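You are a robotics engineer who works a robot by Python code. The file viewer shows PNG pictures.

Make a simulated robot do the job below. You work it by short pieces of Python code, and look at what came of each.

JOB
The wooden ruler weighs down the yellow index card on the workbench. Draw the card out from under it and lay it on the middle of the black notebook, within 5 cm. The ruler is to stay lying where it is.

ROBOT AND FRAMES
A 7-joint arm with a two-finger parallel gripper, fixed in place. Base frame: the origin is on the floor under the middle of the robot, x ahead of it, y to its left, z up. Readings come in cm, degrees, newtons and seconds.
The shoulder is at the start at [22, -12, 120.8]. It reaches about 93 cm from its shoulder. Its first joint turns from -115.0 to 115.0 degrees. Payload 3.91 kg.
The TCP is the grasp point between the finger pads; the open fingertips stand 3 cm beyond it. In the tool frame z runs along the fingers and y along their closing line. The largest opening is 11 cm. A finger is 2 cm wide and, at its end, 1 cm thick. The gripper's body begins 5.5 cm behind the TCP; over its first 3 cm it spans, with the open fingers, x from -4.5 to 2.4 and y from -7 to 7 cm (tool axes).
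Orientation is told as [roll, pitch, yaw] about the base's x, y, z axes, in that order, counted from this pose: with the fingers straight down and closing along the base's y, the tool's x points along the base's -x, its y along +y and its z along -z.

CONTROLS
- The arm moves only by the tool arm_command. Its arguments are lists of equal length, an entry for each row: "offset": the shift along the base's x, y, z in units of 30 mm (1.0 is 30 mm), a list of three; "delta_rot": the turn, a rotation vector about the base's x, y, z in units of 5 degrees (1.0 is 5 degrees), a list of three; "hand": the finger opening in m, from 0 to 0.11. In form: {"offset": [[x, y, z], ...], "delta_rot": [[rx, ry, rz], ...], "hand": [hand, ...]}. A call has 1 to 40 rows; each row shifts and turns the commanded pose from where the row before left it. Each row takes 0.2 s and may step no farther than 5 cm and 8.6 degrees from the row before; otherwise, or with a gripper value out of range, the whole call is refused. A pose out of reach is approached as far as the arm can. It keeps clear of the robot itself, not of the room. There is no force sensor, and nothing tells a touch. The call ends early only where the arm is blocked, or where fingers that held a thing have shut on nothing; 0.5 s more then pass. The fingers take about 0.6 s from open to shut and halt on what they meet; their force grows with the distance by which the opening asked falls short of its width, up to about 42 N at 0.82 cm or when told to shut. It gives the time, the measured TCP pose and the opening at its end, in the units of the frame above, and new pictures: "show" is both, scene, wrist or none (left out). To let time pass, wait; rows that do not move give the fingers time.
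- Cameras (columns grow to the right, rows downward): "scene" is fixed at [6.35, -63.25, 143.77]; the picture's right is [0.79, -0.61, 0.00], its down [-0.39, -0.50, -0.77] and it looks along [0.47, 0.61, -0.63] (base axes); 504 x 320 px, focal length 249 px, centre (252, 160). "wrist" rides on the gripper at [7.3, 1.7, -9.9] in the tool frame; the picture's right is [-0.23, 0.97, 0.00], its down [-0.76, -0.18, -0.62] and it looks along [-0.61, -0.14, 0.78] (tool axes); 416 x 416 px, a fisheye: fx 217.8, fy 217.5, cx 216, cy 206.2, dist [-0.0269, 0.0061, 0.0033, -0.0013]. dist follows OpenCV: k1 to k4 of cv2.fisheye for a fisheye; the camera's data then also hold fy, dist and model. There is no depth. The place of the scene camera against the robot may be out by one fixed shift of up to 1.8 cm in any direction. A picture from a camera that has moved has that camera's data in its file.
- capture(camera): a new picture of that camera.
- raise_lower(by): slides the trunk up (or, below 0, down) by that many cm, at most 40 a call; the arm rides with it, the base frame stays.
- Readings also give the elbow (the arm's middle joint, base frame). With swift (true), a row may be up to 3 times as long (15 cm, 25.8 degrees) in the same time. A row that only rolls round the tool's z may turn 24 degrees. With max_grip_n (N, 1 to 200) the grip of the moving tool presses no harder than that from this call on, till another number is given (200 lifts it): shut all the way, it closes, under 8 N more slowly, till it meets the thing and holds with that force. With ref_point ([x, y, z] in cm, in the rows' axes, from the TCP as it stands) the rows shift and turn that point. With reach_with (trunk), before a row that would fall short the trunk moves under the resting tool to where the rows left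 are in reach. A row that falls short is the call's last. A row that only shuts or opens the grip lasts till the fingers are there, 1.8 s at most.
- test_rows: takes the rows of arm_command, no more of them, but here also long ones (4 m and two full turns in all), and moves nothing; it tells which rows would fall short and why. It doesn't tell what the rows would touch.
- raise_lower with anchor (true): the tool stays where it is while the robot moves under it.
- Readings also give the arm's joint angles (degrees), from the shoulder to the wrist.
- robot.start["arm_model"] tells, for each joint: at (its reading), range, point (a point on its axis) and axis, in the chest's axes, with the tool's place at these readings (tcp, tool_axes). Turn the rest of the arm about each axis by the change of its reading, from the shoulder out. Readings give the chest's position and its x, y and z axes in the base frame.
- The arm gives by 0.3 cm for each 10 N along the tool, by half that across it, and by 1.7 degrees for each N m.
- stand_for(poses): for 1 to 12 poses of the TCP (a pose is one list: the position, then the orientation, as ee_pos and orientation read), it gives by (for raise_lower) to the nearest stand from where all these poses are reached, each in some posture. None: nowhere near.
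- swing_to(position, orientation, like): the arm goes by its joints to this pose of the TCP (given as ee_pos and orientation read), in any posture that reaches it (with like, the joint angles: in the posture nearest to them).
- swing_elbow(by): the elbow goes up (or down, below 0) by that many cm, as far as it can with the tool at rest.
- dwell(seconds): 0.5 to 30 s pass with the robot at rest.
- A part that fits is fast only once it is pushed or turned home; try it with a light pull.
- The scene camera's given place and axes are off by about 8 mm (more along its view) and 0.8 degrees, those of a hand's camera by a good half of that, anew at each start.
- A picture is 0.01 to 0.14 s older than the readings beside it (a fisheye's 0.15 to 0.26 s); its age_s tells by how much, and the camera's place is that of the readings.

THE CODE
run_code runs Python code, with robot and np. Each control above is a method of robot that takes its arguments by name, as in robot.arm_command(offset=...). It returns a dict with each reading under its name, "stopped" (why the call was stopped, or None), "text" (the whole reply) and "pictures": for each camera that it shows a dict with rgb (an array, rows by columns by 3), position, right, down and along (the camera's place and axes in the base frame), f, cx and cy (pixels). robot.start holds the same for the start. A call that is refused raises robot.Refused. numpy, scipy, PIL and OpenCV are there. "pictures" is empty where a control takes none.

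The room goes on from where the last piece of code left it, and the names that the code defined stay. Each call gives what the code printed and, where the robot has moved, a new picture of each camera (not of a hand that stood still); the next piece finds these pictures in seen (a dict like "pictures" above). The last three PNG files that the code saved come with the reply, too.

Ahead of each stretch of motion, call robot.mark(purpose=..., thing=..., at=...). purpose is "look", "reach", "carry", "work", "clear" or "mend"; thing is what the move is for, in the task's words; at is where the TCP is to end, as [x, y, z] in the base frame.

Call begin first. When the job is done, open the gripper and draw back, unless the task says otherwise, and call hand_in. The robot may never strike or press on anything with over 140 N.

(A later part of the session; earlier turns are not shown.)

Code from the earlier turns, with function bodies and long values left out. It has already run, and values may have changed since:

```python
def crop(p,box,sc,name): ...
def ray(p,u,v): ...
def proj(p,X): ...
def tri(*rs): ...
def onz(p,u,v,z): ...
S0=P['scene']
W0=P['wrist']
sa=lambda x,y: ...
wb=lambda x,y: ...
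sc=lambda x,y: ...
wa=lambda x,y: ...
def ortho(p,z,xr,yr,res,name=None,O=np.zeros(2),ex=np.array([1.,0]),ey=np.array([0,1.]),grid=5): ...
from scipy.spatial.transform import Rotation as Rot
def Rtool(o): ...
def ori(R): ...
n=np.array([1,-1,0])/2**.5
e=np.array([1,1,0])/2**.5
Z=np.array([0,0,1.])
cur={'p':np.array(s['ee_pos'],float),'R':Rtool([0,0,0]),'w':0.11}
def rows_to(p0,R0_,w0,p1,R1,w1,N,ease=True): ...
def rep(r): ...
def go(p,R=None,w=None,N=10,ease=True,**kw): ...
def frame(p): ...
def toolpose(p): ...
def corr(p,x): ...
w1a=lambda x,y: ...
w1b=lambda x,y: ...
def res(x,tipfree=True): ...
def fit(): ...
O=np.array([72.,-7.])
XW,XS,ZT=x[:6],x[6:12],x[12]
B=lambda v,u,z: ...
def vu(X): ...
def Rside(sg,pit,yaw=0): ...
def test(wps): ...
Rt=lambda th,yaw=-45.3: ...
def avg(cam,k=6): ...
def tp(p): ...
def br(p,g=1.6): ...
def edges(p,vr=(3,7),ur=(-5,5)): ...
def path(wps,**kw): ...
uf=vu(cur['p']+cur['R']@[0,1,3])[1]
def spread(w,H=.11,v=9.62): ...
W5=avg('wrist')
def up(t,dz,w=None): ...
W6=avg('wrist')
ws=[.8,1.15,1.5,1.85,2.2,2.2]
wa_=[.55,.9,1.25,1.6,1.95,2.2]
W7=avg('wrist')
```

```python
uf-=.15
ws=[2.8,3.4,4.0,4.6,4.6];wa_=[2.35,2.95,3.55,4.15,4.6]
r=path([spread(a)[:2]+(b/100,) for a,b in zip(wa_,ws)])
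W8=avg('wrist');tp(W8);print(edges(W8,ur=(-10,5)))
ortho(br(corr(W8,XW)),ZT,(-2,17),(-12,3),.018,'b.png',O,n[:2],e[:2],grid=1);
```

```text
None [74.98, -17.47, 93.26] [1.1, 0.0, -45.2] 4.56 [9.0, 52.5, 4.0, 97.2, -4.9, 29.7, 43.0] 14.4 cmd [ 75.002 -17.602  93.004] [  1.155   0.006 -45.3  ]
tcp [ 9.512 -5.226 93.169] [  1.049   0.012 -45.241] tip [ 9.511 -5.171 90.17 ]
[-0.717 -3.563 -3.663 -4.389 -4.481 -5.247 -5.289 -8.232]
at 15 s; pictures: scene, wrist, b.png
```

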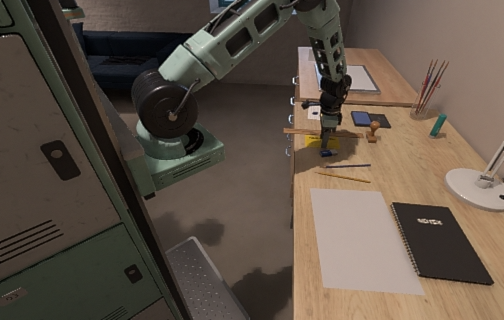

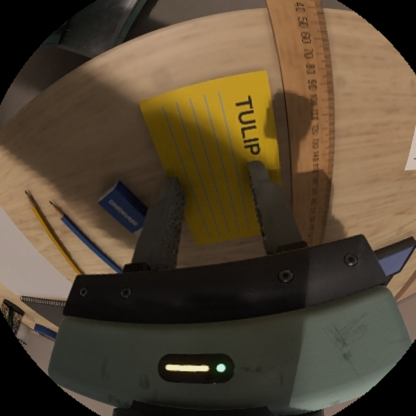

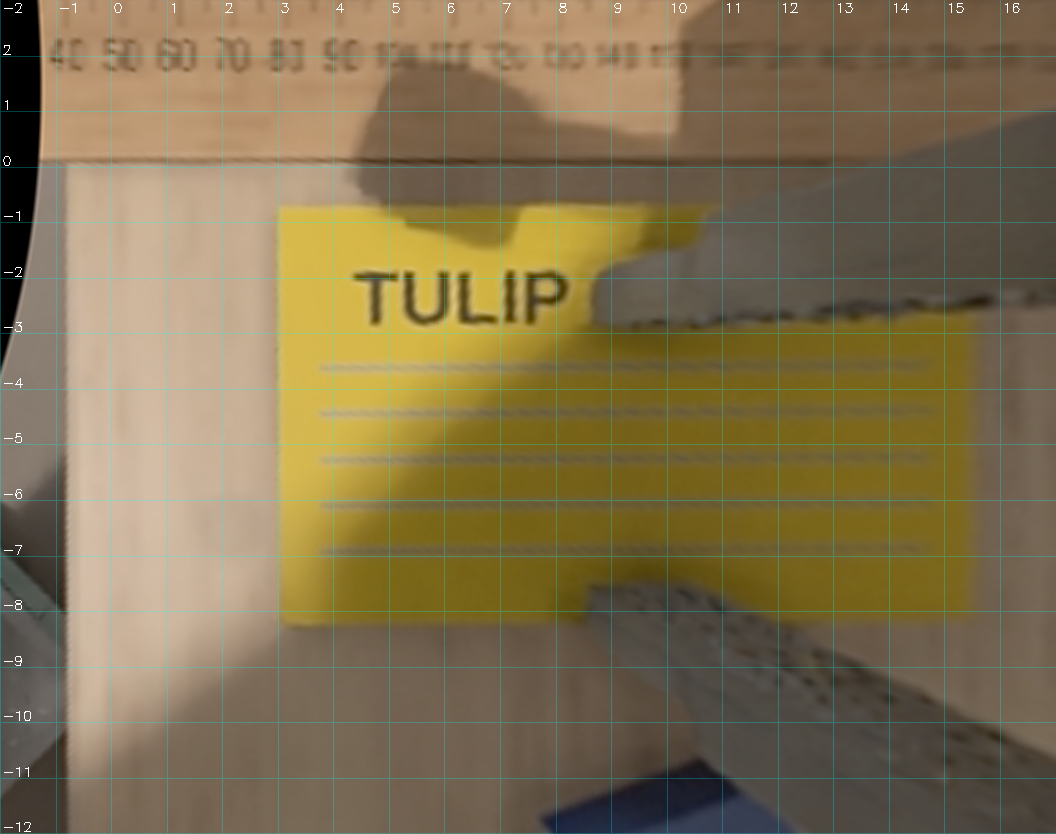

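```python
robot.mark(purpose='mend',thing='wooden ruler',at=B(10.1,-2.2,93.08).tolist())
u0=vu(cur['p'])[1]
fs=[0,.04,.18,.4,.64,.85,.97,1];zs=[93.5,94.1,94.5,94.7,94.7,94.5,94.15,93.8];wsx=[4.6,4.6,5.6,6.8,7.6,7.6,7.6,7.6]
r=path([(B(9.62+.48*f,u0+(-.05-u0)*f,z),Rt(1.15-.95*f,-45.1),w/100) for f,z,w in zip(fs,zs,wsx)])
W9=avg('wrist');tp(W9);print(edges(W9,ur=(-10,5)))
ortho(br(corr(W9,XW)),ZT,(-2,17),(-12,6),.018,'b.png',O,n[:2],e[:2],grid=1);
```

```text
None [79.15, -14.07, 93.73] [0.0, 0.2, -44.9] 7.53 [4.2, 55.8, 3.2, 87.2, -4.4, 37.1, 46.1] 16.8 cmd [ 79.106 -14.177  93.8  ] [  0.2   0.  -45.1]
tcp [10.189  0.158 93.849] [  0.024   0.082 -44.878] tip [10.184  0.16  90.849]
[-0.675 -8.218]
at 17 s; pictures: scene, wrist, b.png
```

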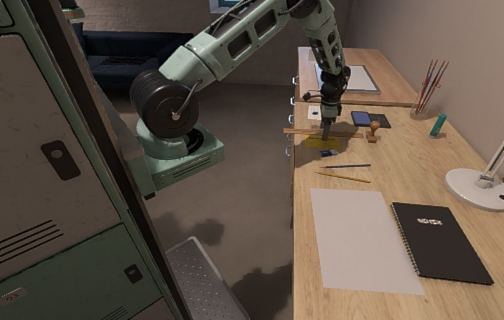

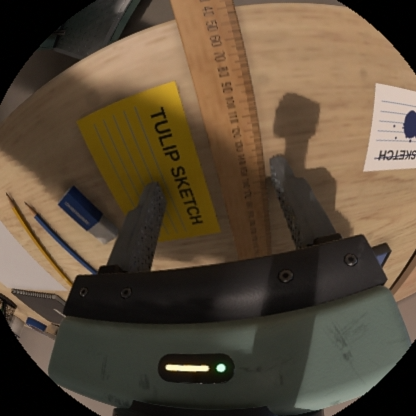

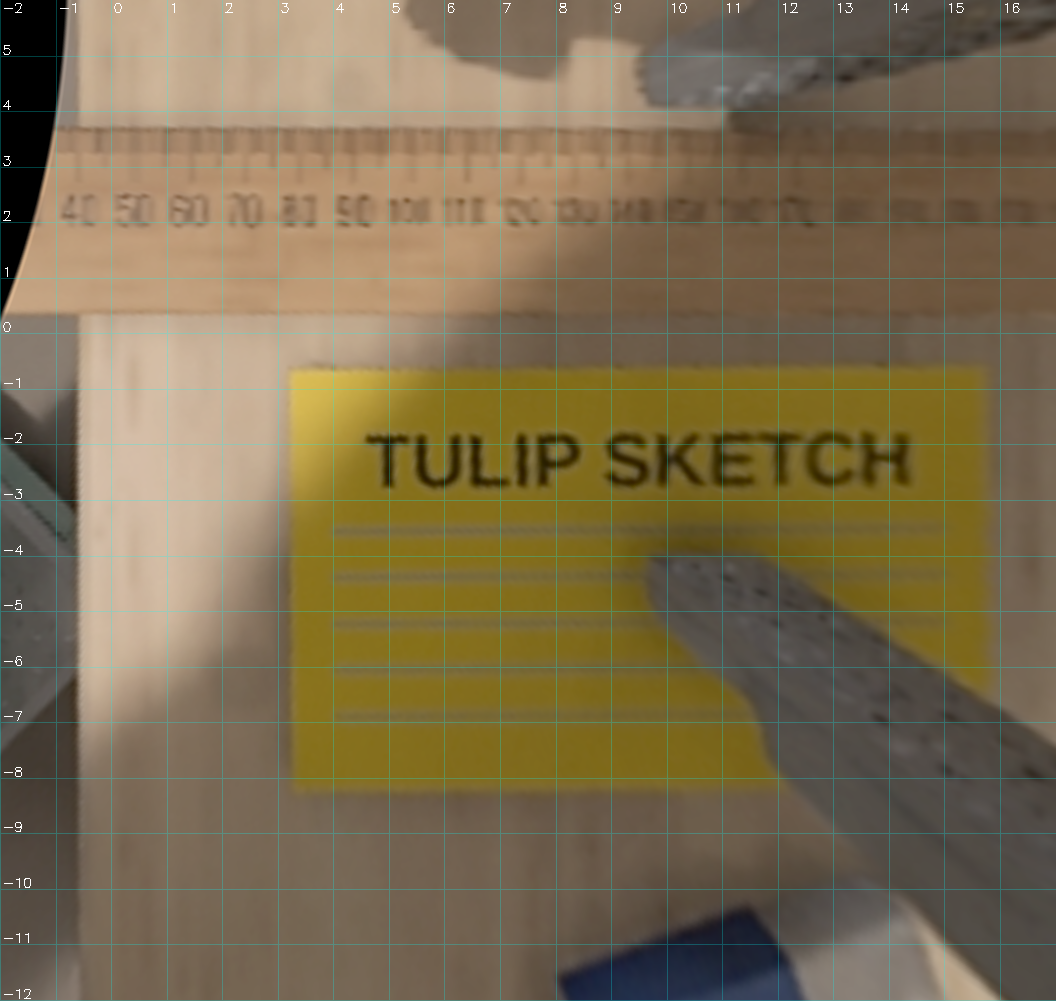

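```python
R=Rt(.5,-45.1)
seq=[(-.05,93.6),(-.08,93.38),(-.2,93.24),(-.4,93.2),(-.62,93.18),(-.85,93.1),(-1.1,93.02),(-1.35,93.02),(-1.6,93.02),(-1.85,93.02),(-2.08,93.02),(-2.25,93.02),(-2.33,93.02)]
r=path([(B(10.1,u,z),R,.076) for u,z in seq])
W10=avg('wrist');tp(W10);print(edges(W10,ur=(-11,5)))
ortho(br(corr(W10,XW)),ZT,(-2,17),(-12,6),.018,'b.png',O,n[:2],e[:2],grid=1);
```

```text
None [77.4, -15.58, 93.15] [0.4, 0.1, -44.9] 7.52 [6.2, 54.7, 3.4, 91.5, -4.4, 33.7, 44.3] 19.7 cmd [ 77.494 -15.789  93.02 ] [  0.5     0.001 -45.1  ]
tcp [ 9.998 -2.146 93.182] [  0.432   0.122 -44.871] tip [ 9.991 -2.123 90.182]
[-1.918 -9.392]
at 20 s; pictures: scene, wrist, b.png
```

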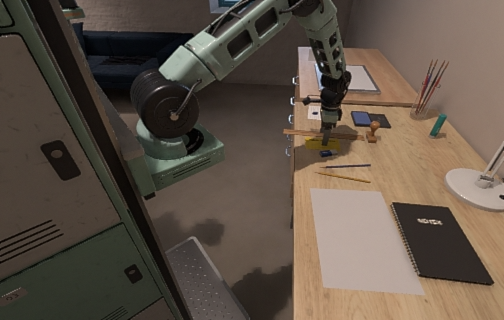

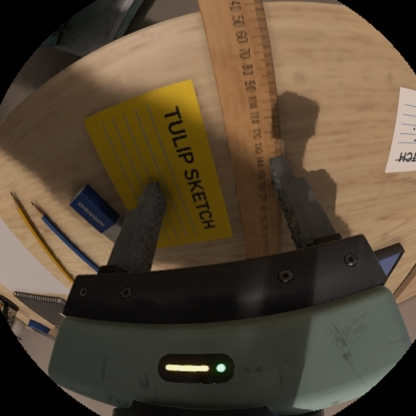

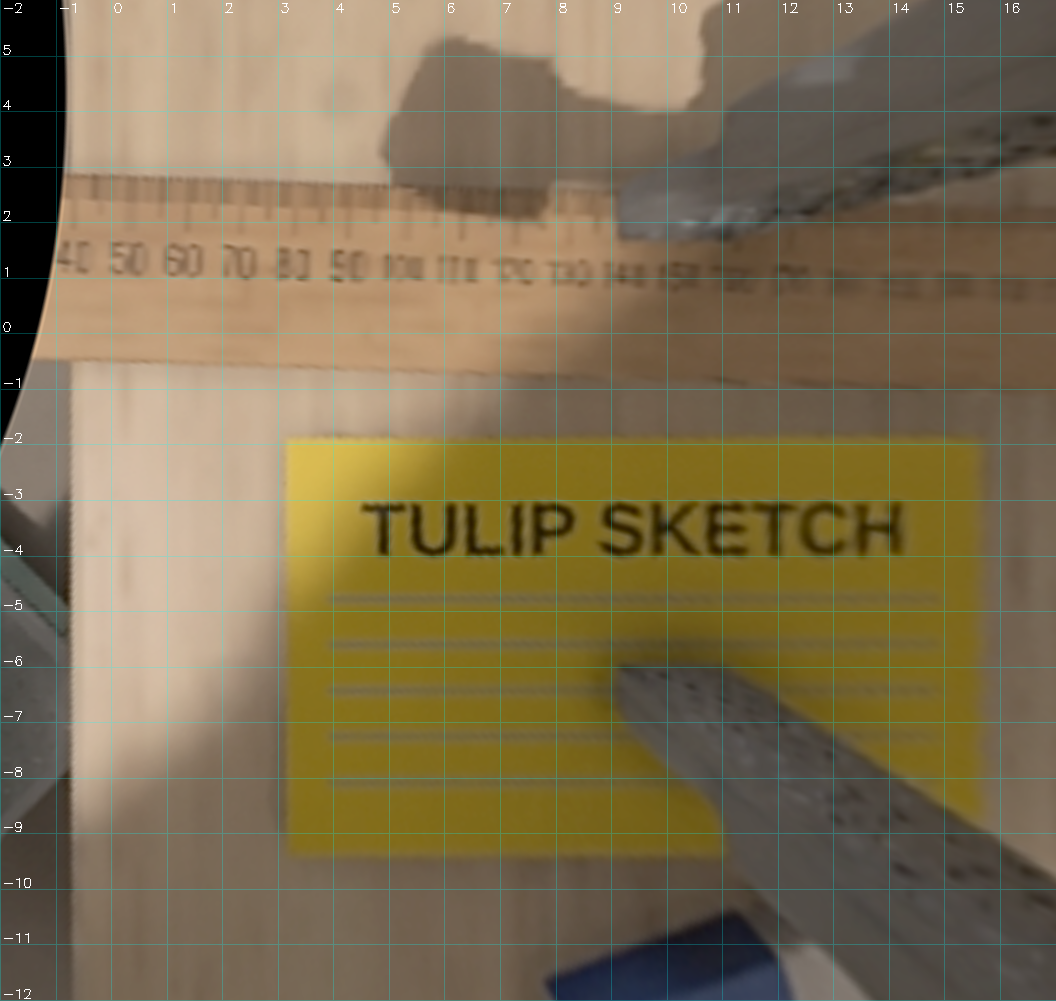

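```python
tipl=np.array([0,4.2,3]);F0=cur['p']+cur['R']@tipl
wp=[]
for du,th,yw in [(-.05,.1,0),(-.18,-.3,.3),(-.36,-.6,.7),(-.55,-.6,1.1),(-.72,-.6,1.5),(-.8,-.6,1.7)]:
    R=Rt(th,-45.1+yw);wp.append((F0+e*du-R@tipl,R,.076))
robot.mark(purpose='mend',thing='wooden ruler',at=wp[-1][0].tolist())
r=path(wp)
W11=avg('wrist');tp(W11);print(edges(W11,ur=(-11,5)))
ortho(br(corr(W11,XW)),ZT,(-2,17),(-12,6),.018,'b.png',O,n[:2],e[:2],grid=1);
```

```text
None [77.08, -16.28, 93.3] [-0.5, 0.0, -43.6] 7.57 [6.3, 54.5, 3.1, 91.8, -5.2, 34.0, 43.4] 21.2 cmd [ 77.059 -16.401  93.101] [ -0.6     0.017 -43.4  ]
tcp [10.096 -2.905 93.393] [ -0.539  -0.131 -43.522] tip [10.103 -2.933 90.393]
[-2.04  -9.604]
at 21 s; pictures: scene, wrist, b.png
```

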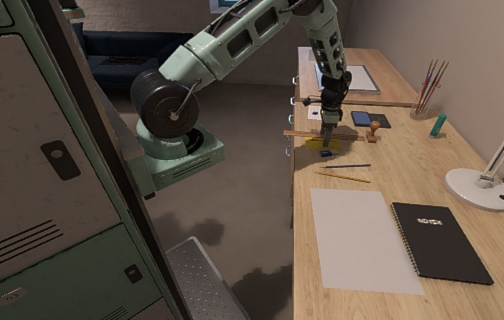

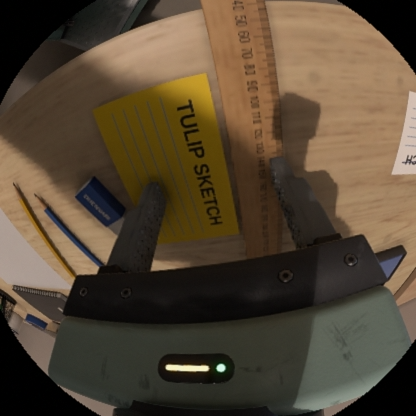

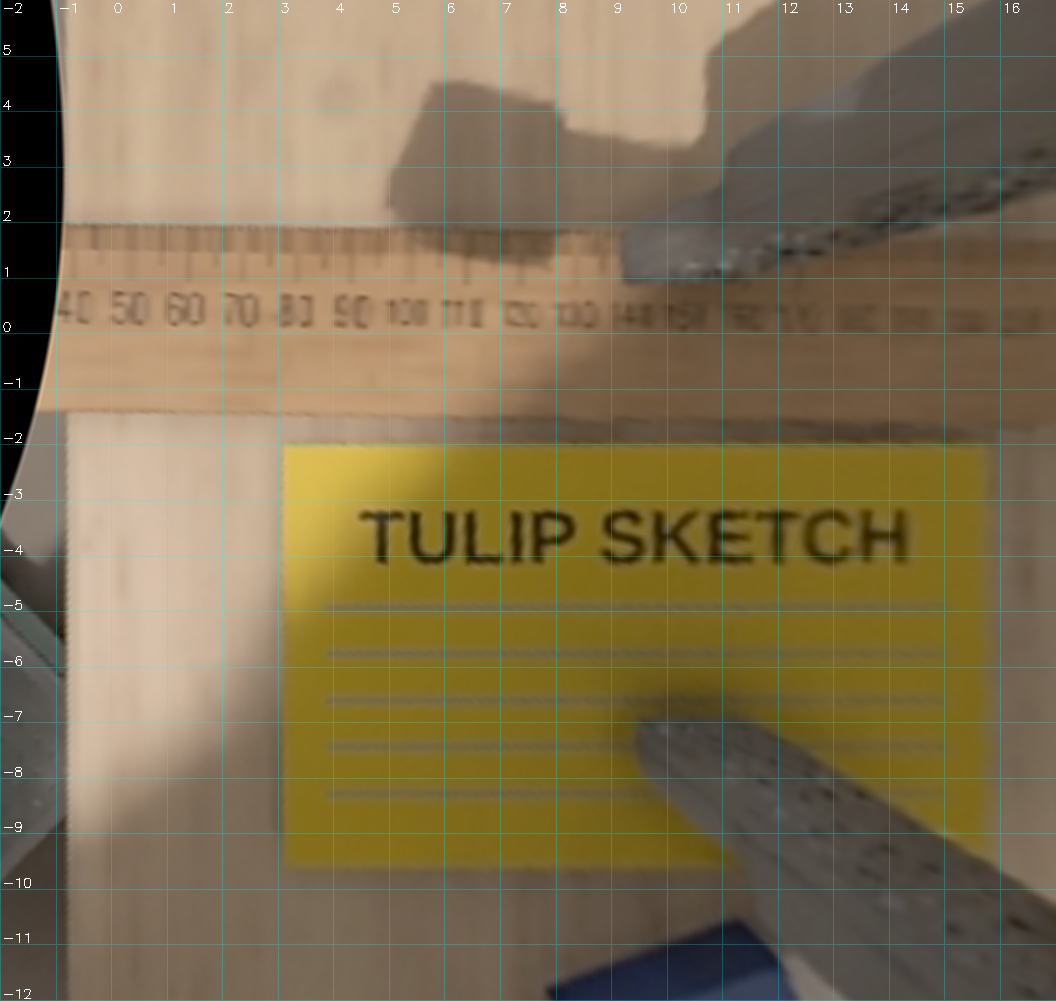

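```python
robot.mark(purpose='reach',thing='yellow index card',at=B(11.3,-6,93).tolist())
a=vu(cur['p'])
fs=[0,.06,.25,.55,.82,.96,1,1,1];zs=[93.6,94.1,94.35,94.35,94.15,93.8,93.45,93.15,93.0];wsx=[7.6,7.0,5.5,4,2.6,2.6,2.6,2.6,2.6]
r=path([(B(a[0]+(11.3-a[0])*f,a[1]+(-6-a[1])*f,z),Rt(-.6+.6*f,-43.4-1.7*f),w/100) for f,z,w in zip(fs,zs,wsx)])
robot.mark(purpose='work',thing='yellow index card',at=B(3.6,-7.2,93).tolist())
wp=[]
for t in np.linspace(0,1,14)[1:]:
    f=(1-np.cos(np.pi*t))/2;wp.append((B(11.3-7.7*f,-6-1.2*f**1.7,93.0),cur['R'],.026))
r=path(wp)
W12=avg('wrist');tp(W12)
ortho(br(corr(W12,XW)),ZT,(-8,14),(-14,4),.02,'b.png',O,n[:2],e[:2],grid=1);
```

```text
None [75.62, -19.19, 93.18] [-0.1, 0.0, -45.3] 2.58 [9.6, 53.5, 3.0, 94.7, -4.7, 31.9, 41.4] 23.4 cmd [ 75.748 -19.233  93.   ] [  0.    0.  -45.1]
None [69.46, -14.47, 93.23] [0.0, 0.0, -45.2] 2.54 [4.4, 48.0, 1.8, 109.5, -3.8, 22.5, 45.5] 26.2 cmd [ 69.454 -14.637  93.   ] [  0.    0.  -45.1]
tcp [ 3.677 -7.11  93.251] [ -0.06   -0.151 -45.253] tip [ 3.685 -7.113 90.251]
at 26 s; pictures: scene, wrist, b.png
```

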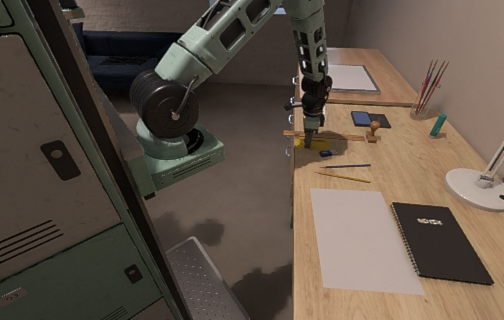

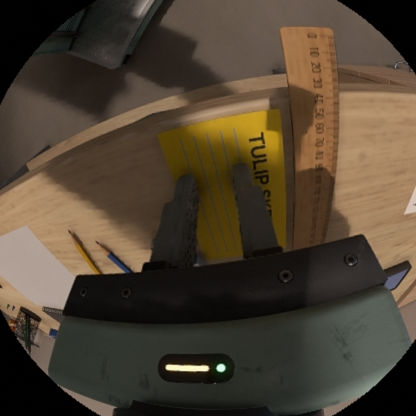

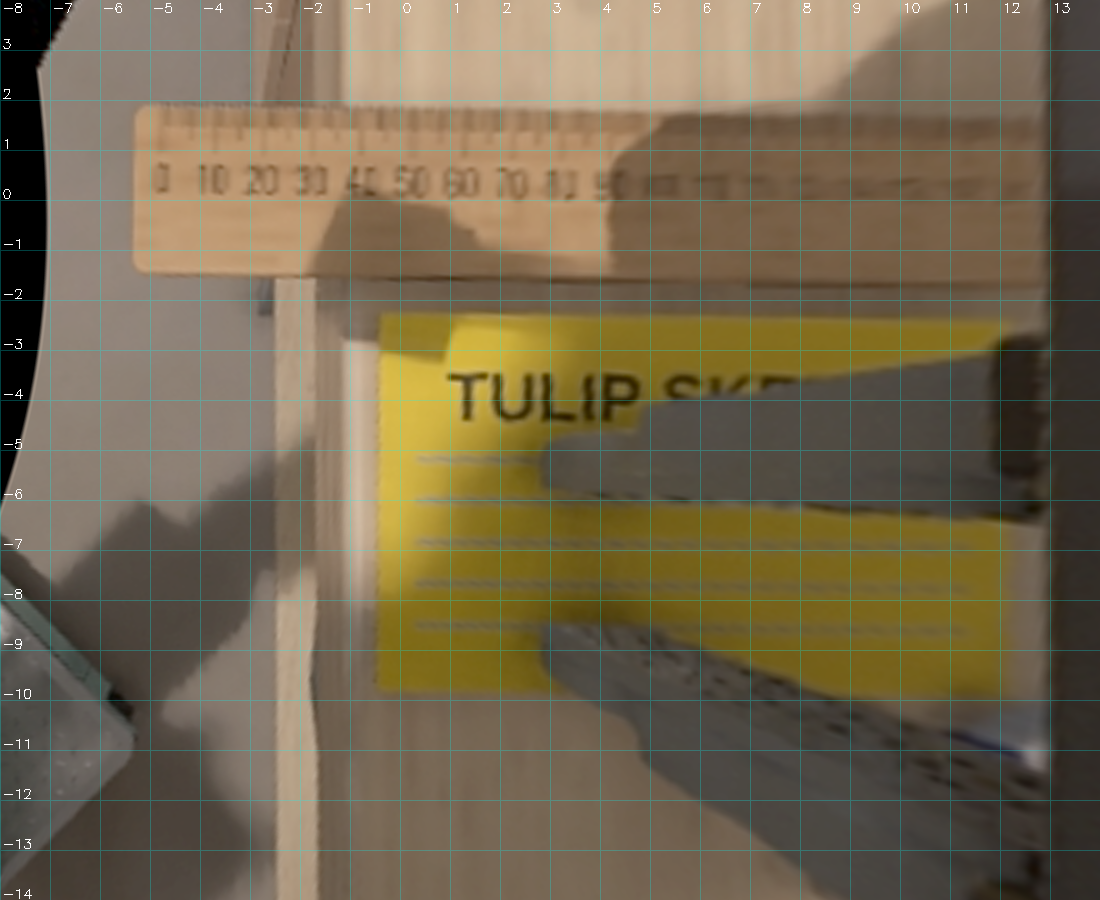

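```python
robot.mark(purpose='mend',thing='yellow index card',at=B(9.8,-6.2,93.1).tolist())
a=vu(cur['p'])
fs=[0,.05,.22,.5,.78,.95,1,1,1];zs=[93.5,93.95,94.2,94.3,94.15,93.8,93.45,93.2,93.1]
r=path([(B(a[0]+(9.8-a[0])*f,a[1]+(-6.2-a[1])*f,z),cur['R'],.026) for f,z in zip(fs,zs)],show='wrist')
W13=r['pictures']['wrist'];tp(W13)
robot.mark(purpose='work',thing='yellow index card',at=B(5.3,-6.7,93.1).tolist())
r=go(B(5.3,-6.7,93.1),N=14)
W14=avg('wrist');tp(W14)
ortho(br(corr(W13,XW)),ZT,(-8,14),(-14,4),.025,'a.png',O,n[:2],e[:2],grid=1);
ortho(br(corr(W14,XW)),ZT,(-8,14),(-14,4),.025,'b.png',O,n[:2],e[:2],grid=1);
```

```text
None [74.45, -18.27, 93.28] [-0.1, 0.0, -45.2] 2.54 [8.3, 52.3, 2.3, 97.6, -3.9, 30.1, 41.7] 28.3 cmd [ 74.546 -18.314  93.1  ] [  0.    0.  -45.1]
tcp [ 9.789 -6.158 93.301] [ -0.16   -0.045 -45.255] tip [ 9.791 -6.167 90.301]
None [71.0, -15.41, 93.32] [0.0, -0.1, -45.2] 2.54 [6.2, 49.0, 3.0, 106.2, -5.8, 24.7, 46.2] 31.5 cmd [ 71.01  -15.485  93.1  ] [  0.    0.  -45.1]
tcp [ 5.145 -6.69  93.228] [  0.03   -0.073 -45.136] tip [ 5.149 -6.689 90.228]
at 32 s; pictures: scene, wrist, a.png, b.png
```

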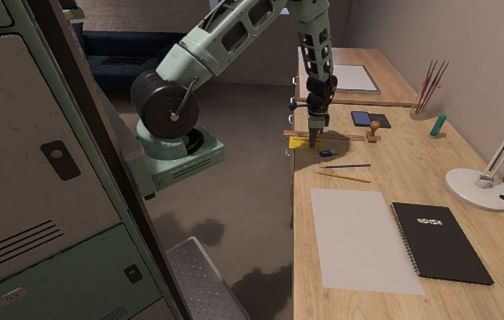

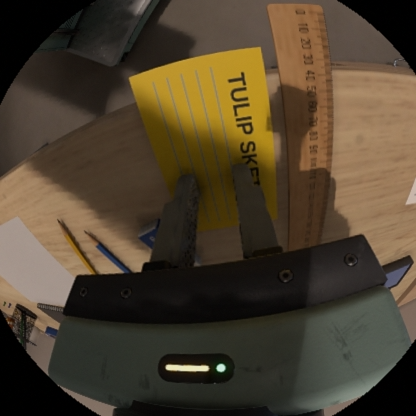

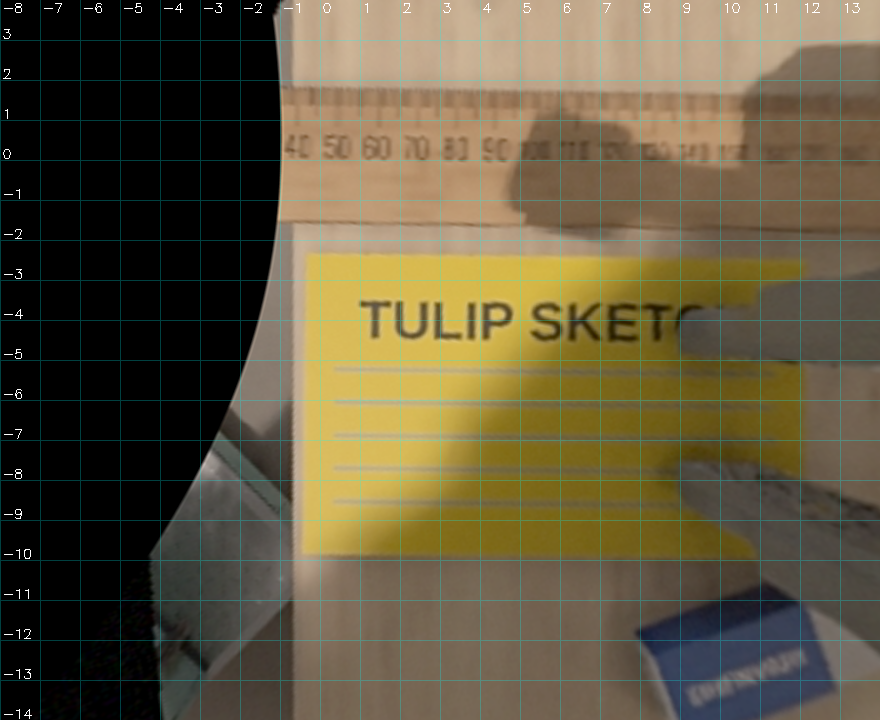

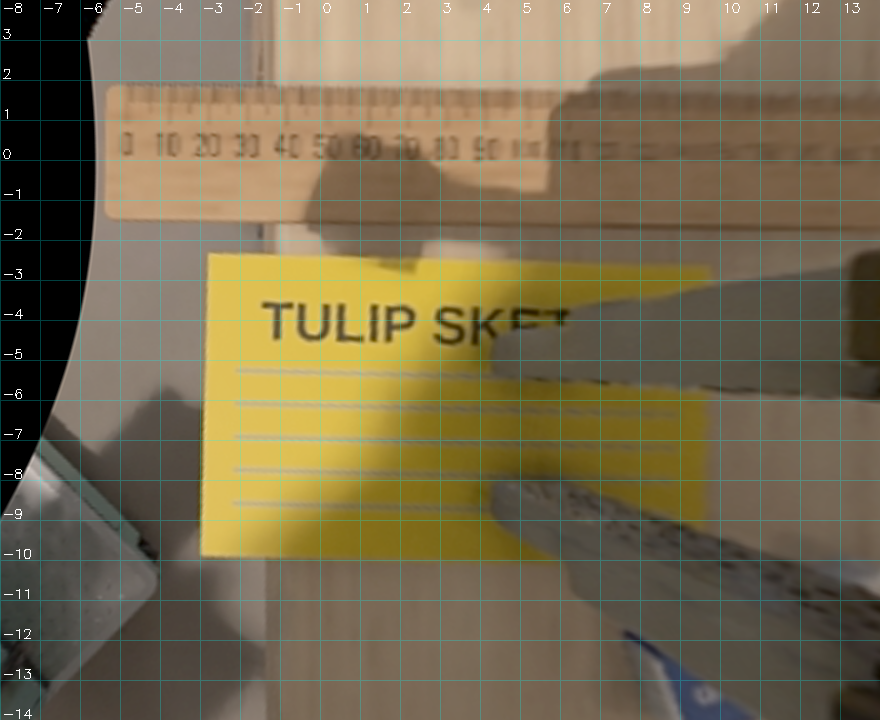

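```python
robot.mark(purpose='work',thing='yellow index card',at=B(1.7,-7.1,93.12).tolist())
r=go(B(1.7,-7.1,93.12),N=11)
W15=avg('wrist');tp(W15);S15=avg('scene')
ortho(br(corr(W15,XW)),ZT,(-10,12),(-14,4),.022,'b.png',O,n[:2],e[:2],grid=1);
crop(S15,(270,105,370,175),10,'a.png')
```

```text
None [68.15, -13.09, 93.23] [0.0, 0.0, -45.3] 2.54 [3.1, 46.8, 2.3, 112.3, -5.1, 20.8, 48.5] 34.0 cmd [ 68.182 -13.223  93.12 ] [  0.    0.  -45.1]
tcp [ 1.589 -6.9   93.246] [  0.021  -0.132 -45.218] tip [ 1.596 -6.899 90.246]
at 34 s; pictures: scene, wrist, b.png, a.png
```

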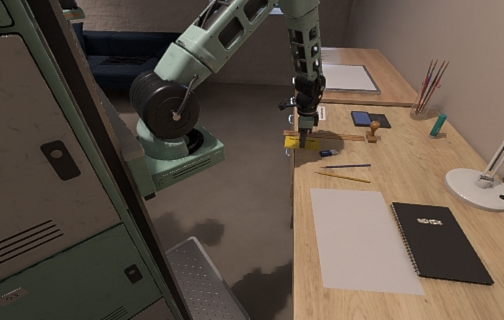

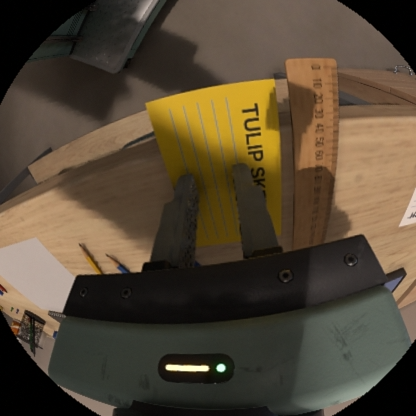

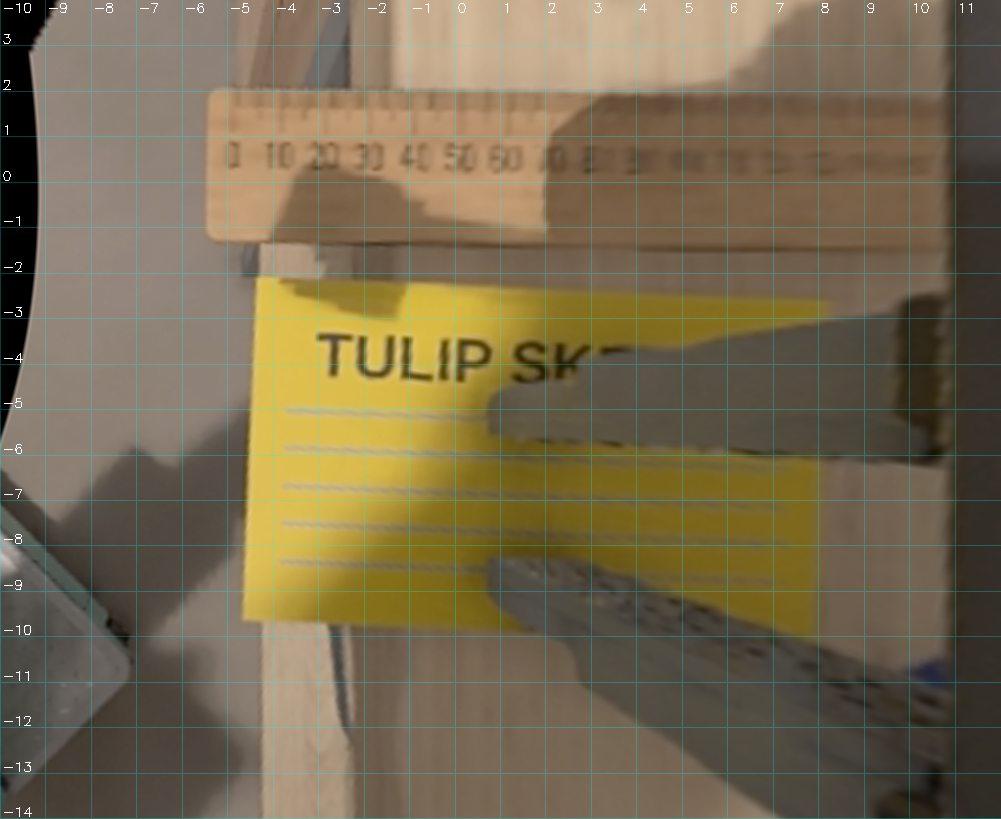

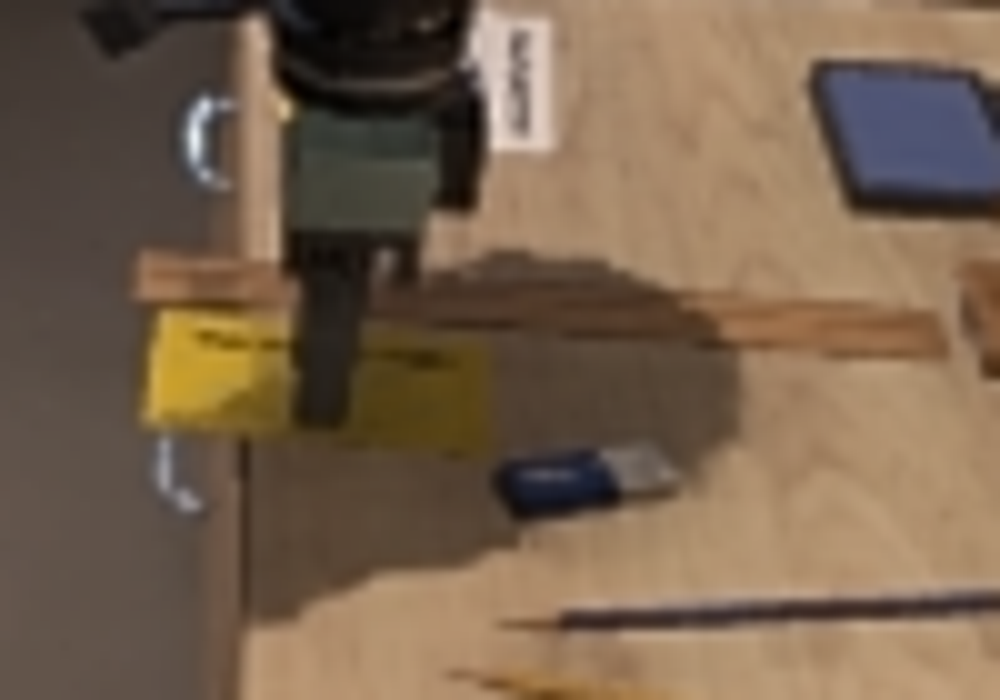

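```python
Sc=corr(S0,XS)
print('handle',vu(tri(ray(Sc,286.5,151.5),ray(corr(W0,XW),138,177))[0]))
nb=[onz(Sc,*sc(*q),91.2) for q in((1176,606),(1345,622),(1482,849),(1258,824))];print([vu(q) for q in nb],np.mean(nb,0),vu(np.mean(nb,0)))
def bez(Ps,t):
    Ps=[np.array(p,float) for p in Ps]
    while len(Ps)>1: Ps=[a*(1-t)+b*t for a,b in zip(Ps,Ps[1:])]
    return Ps[0]
def slerp(A,Bm,f): return Rot.from_rotvec(Rot.from_matrix(Bm@A.T).as_rotvec()*f).as_matrix()@A
sm=lambda t:(1-np.cos(np.pi*np.clip(t,0,1)))/2
def handpts(w):
    L=[(x,y,z) for x in(-1,1) for y in(-w/2-1,w/2+1) for z in(3,)]+[(x,y,z) for x in(-1,1) for y in(-w/2-2,w/2+2) for z in(1,-2,-5)]+[(x,y,z) for x in(-4.5,2.4) for y in(-7,7) for z in(-5.5,-8.5,-12)]+[(x,y,z) for x in(6,10) for y in(-.5,4) for z in(-8.5,-13)]
    return np.array(L,float)
def tw(wps):
    o=[];d=[];h=[];p,R=cur['p'],cur['R']
    for q,Rq,w in wps:
        o.append(((np.array(q)-p)/3).tolist());d.append((Rot.from_matrix(Rq@R.T).as_rotvec(degrees=True)/5).tolist());h.append(float(w));p,R=np.array(q,float),Rq
    print('max step',np.linalg.norm(o,axis=1).max()*3,np.linalg.norm(d,axis=1).max()*5,robot.test_rows(offset=o,delta_rot=d,hand=h)['text'])
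Rg=Rside(1,0,-2)
wp=[]
for t in np.linspace(0,1,28)[1:]:
    f=.35*t+.65*sm(t)
    p=bez([cur['p'],B(1.7,-7.1,99),B(-12,-6.4,100),B(-12.5,-6.2,90.2),B(-9.3,-6.2,90.2)],f)
    g=np.clip((t-.08)/.84,0,1);g=.4*g+.6*sm(g)
    wp.append((p,slerp(cur['R'],Rg,g),.026 if t<.3 else .035))
for p,R,w in wp:
    X=np.array([vu(p+R@q) for q in handpts(w*100)])
    print(vu(p),round(float(np.hypot(np.maximum(0,-5.6-X[:,0]),np.maximum(0,X[:,2]-90.2)).min()),2))
tw(wp+[(B(-5,-6.2,90.2),Rg,.035),(B(-6,-6.2,100),Rg,0),(B(28,-43,98),Rside(1,30),0),(B(24,-43,95),Rside(1,45),0)])
```

```text
handle [ -4.681 -12.669  89.398]
[array([ 26.034, -33.142,  91.2  ]), array([ 40.725, -33.175,  91.2  ]), array([ 40.754, -53.77 ,  91.2  ]), array([ 25.864, -53.939,  91.2  ])] [ 64.814 -61.342  91.2  ] [ 33.344 -43.507  91.2  ]
[ 1.681 -7.099 93.47 ] 0.27
[ 1.606 -7.095 93.9  ] 0.7
[ 1.44  -7.087 94.391] 1.13
[ 1.153 -7.072 94.92 ] 1.56
[ 0.721 -7.049 95.458] 1.99
[ 0.126 -7.017 95.974] 2.38
[-0.633 -6.976 96.432] 2.72
[-1.546 -6.926 96.801] 2.97
[-2.586 -6.868 97.05 ] 2.97
[-3.717 -6.803 97.155] 2.96
[-4.89  -6.734 97.1  ] 2.81
[-6.055 -6.662 96.88 ] 2.57
[-7.16  -6.591 96.501] 2.48
[-8.159 -6.523 95.981] 2.43
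[-9.014 -6.459 95.349] 2.25
[-9.702 -6.402 94.639] 2.26
[-10.209  -6.352  93.892] 2.39
[-10.538  -6.311  93.151] 2.55
[-10.701  -6.277  92.453] 2.59
[-10.72   -6.251  91.831] 2.5
[-10.626  -6.232  91.306] 2.3
[-10.448  -6.218  90.891] 2.04
[-10.218  -6.21   90.587] 1.74
[-9.966 -6.204 90.385] 1.41
[-9.716 -6.201 90.267] 1.08
[-9.489 -6.2   90.213] 0.86
[-9.3 -6.2 90.2] 0.67
max step 50.14219779786282 30.06506598421857 every row is in reach
at 34 s; pictures: scene, wrist
```

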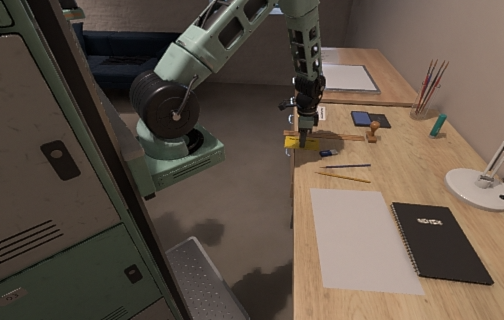

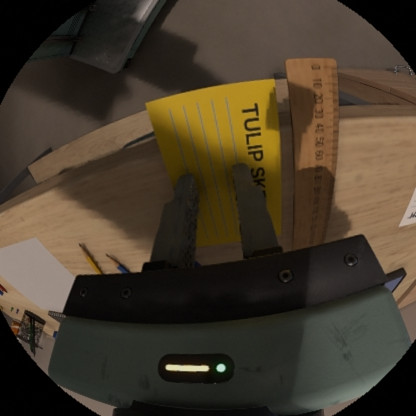

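```python
robot.mark(purpose='reach',thing='yellow index card',at=B(-5,-6.2,90.2).tolist())
r=path(wp)
W16=avg('wrist');tp(W16);S16=avg('scene')
crop(br(W16),(0,0,416,416),3,'b.png');crop(br(S16),(220,85,370,185),8,'a.png')
```

```text
None [60.92, -4.69, 90.43] [89.9, 0.0, -137.1] 3.47 [-43.7, 79.4, -1.9, 115.0, 90.0, -88.0, 104.4] 40.1 cmd [61.04  -4.808 90.2  ] [  90.   -0. -137.]
tcp [-9.347 -6.116 90.4  ] [  89.876   -0.087 -137.121] tip [-6.349 -6.227 90.393]
at 40 s; pictures: scene, wrist, b.png, a.png
```

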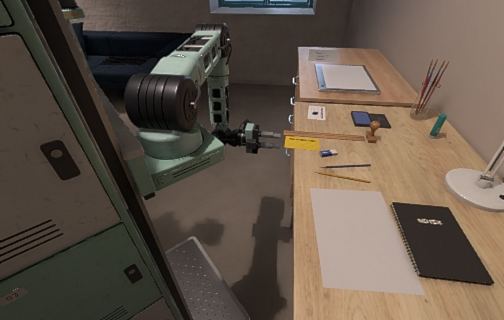

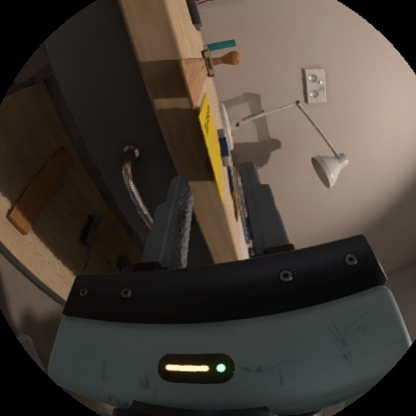

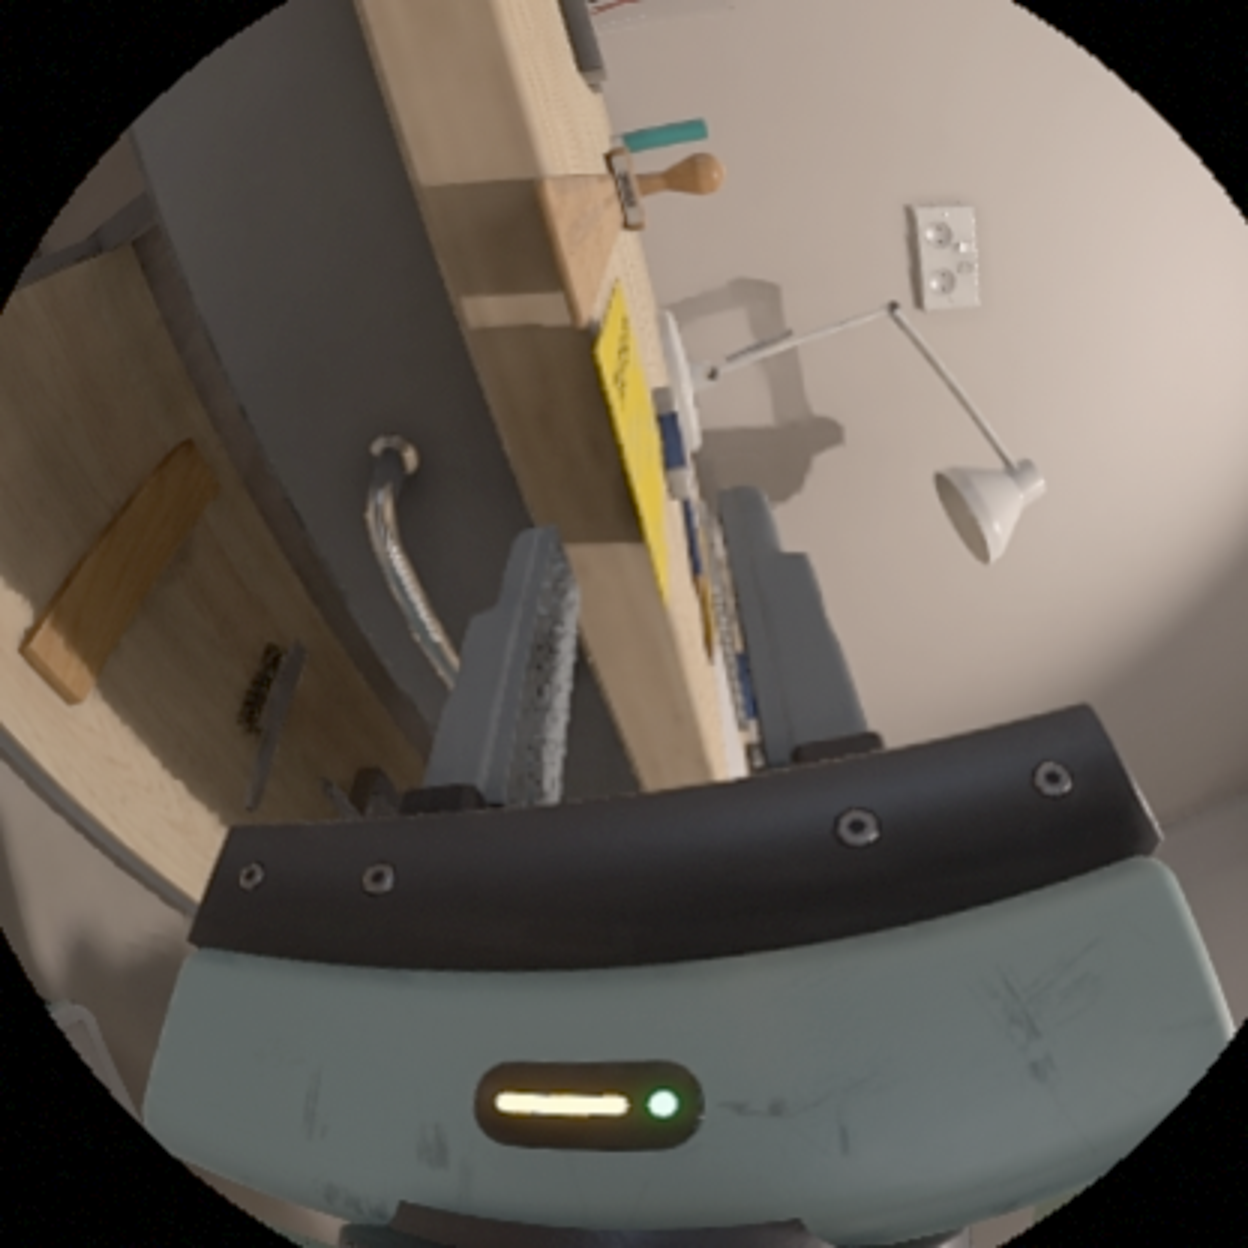

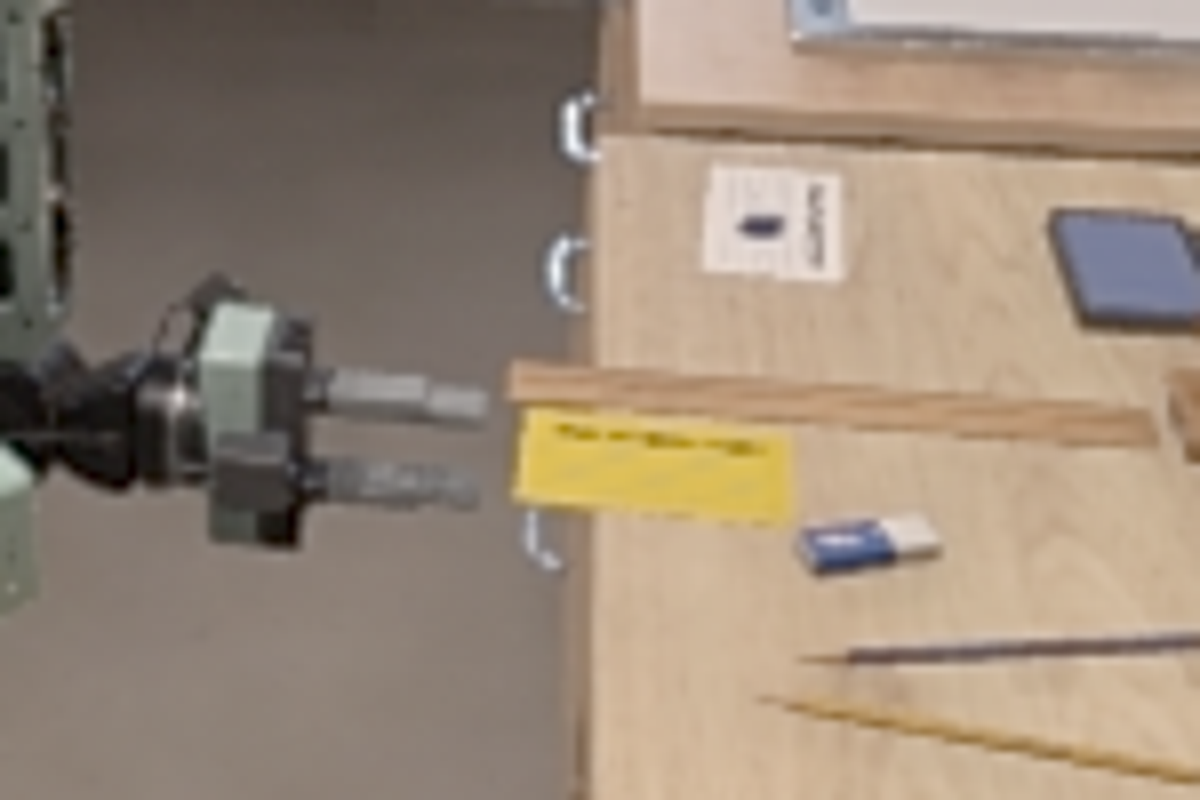

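```python
def onv(p,u,v,vv):
    o,d=ray(p,u,v);t=(vv-vu(o)[0])/(d@n);return o+t*d
Wc=corr(W16,XW);T,R=toolpose(W16)
for q,vv in(((596,349),-4.35),((668,605),-4.65)):
    X=onv(Wc,*sc(*q),vv);print(vu(X),R.T@(X-T))
for q in ((556,529),(719,493)):
    X=onv(Wc,*sc(*q),-6.4);print('tip',vu(X),R.T@(X-T))
for q in ((990,510),(894,307),(712,373)):
    print('lamp',[vu(onv(Wc,*sc(*q),vv)) for vv in (40,53)])
```

```text
[-4.35  -2.178 90.221] [ 4.121 -0.162  4.848]
[-4.65  -9.521 90.296] [-3.229 -0.098  4.82 ]
tip [-6.4   -5.386 88.566] [ 0.841 -1.826  2.921]
tip [-6.4   -5.304 92.224] [0.918 1.832 2.911]
lamp [array([ 40.   , -40.33 , 123.611]), array([ 53.   , -49.684, 130.6  ])]
lamp [array([ 40.   , -15.297, 112.364]), array([ 53.   , -19.09 , 116.855])]
lamp [array([ 40.   , -19.288,  94.102]), array([ 53.   , -23.968,  94.536])]
at 40 s; pictures: none, as the robot has not moved
```

```python
p0=cur['p'].copy();p1=B(-5.0,-6.15,90.08)
wp=[(p0+(p1-p0)*sm(t),Rg,.035-.021*t) for t in np.linspace(0,1,8)[1:]]+[(p1,Rg,0.0),(p1,Rg,0.0)]
r=path(wp,max_grip_n=20)
W17=avg('wrist');tp(W17);S17=avg('scene')
crop(br(W17),(110,30,330,280),5,'b.png');crop(br(S17),(220,85,370,185),8,'a.png')
```

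```text
None [64.06, -7.96, 90.18] [90.0, 0.1, -137.2] 0.12 [-40.3, 79.8, -5.5, 114.1, 85.4, -85.6, 104.4] 42.9 cmd [64.116 -7.813 90.08 ] [  90.    0. -137.]
tcp [-4.966 -6.158 90.218] [  90.004    0.182 -137.124] tip [-1.968 -6.269 90.218]
at 43 s; pictures: scene, wrist, b.png, a.png
```

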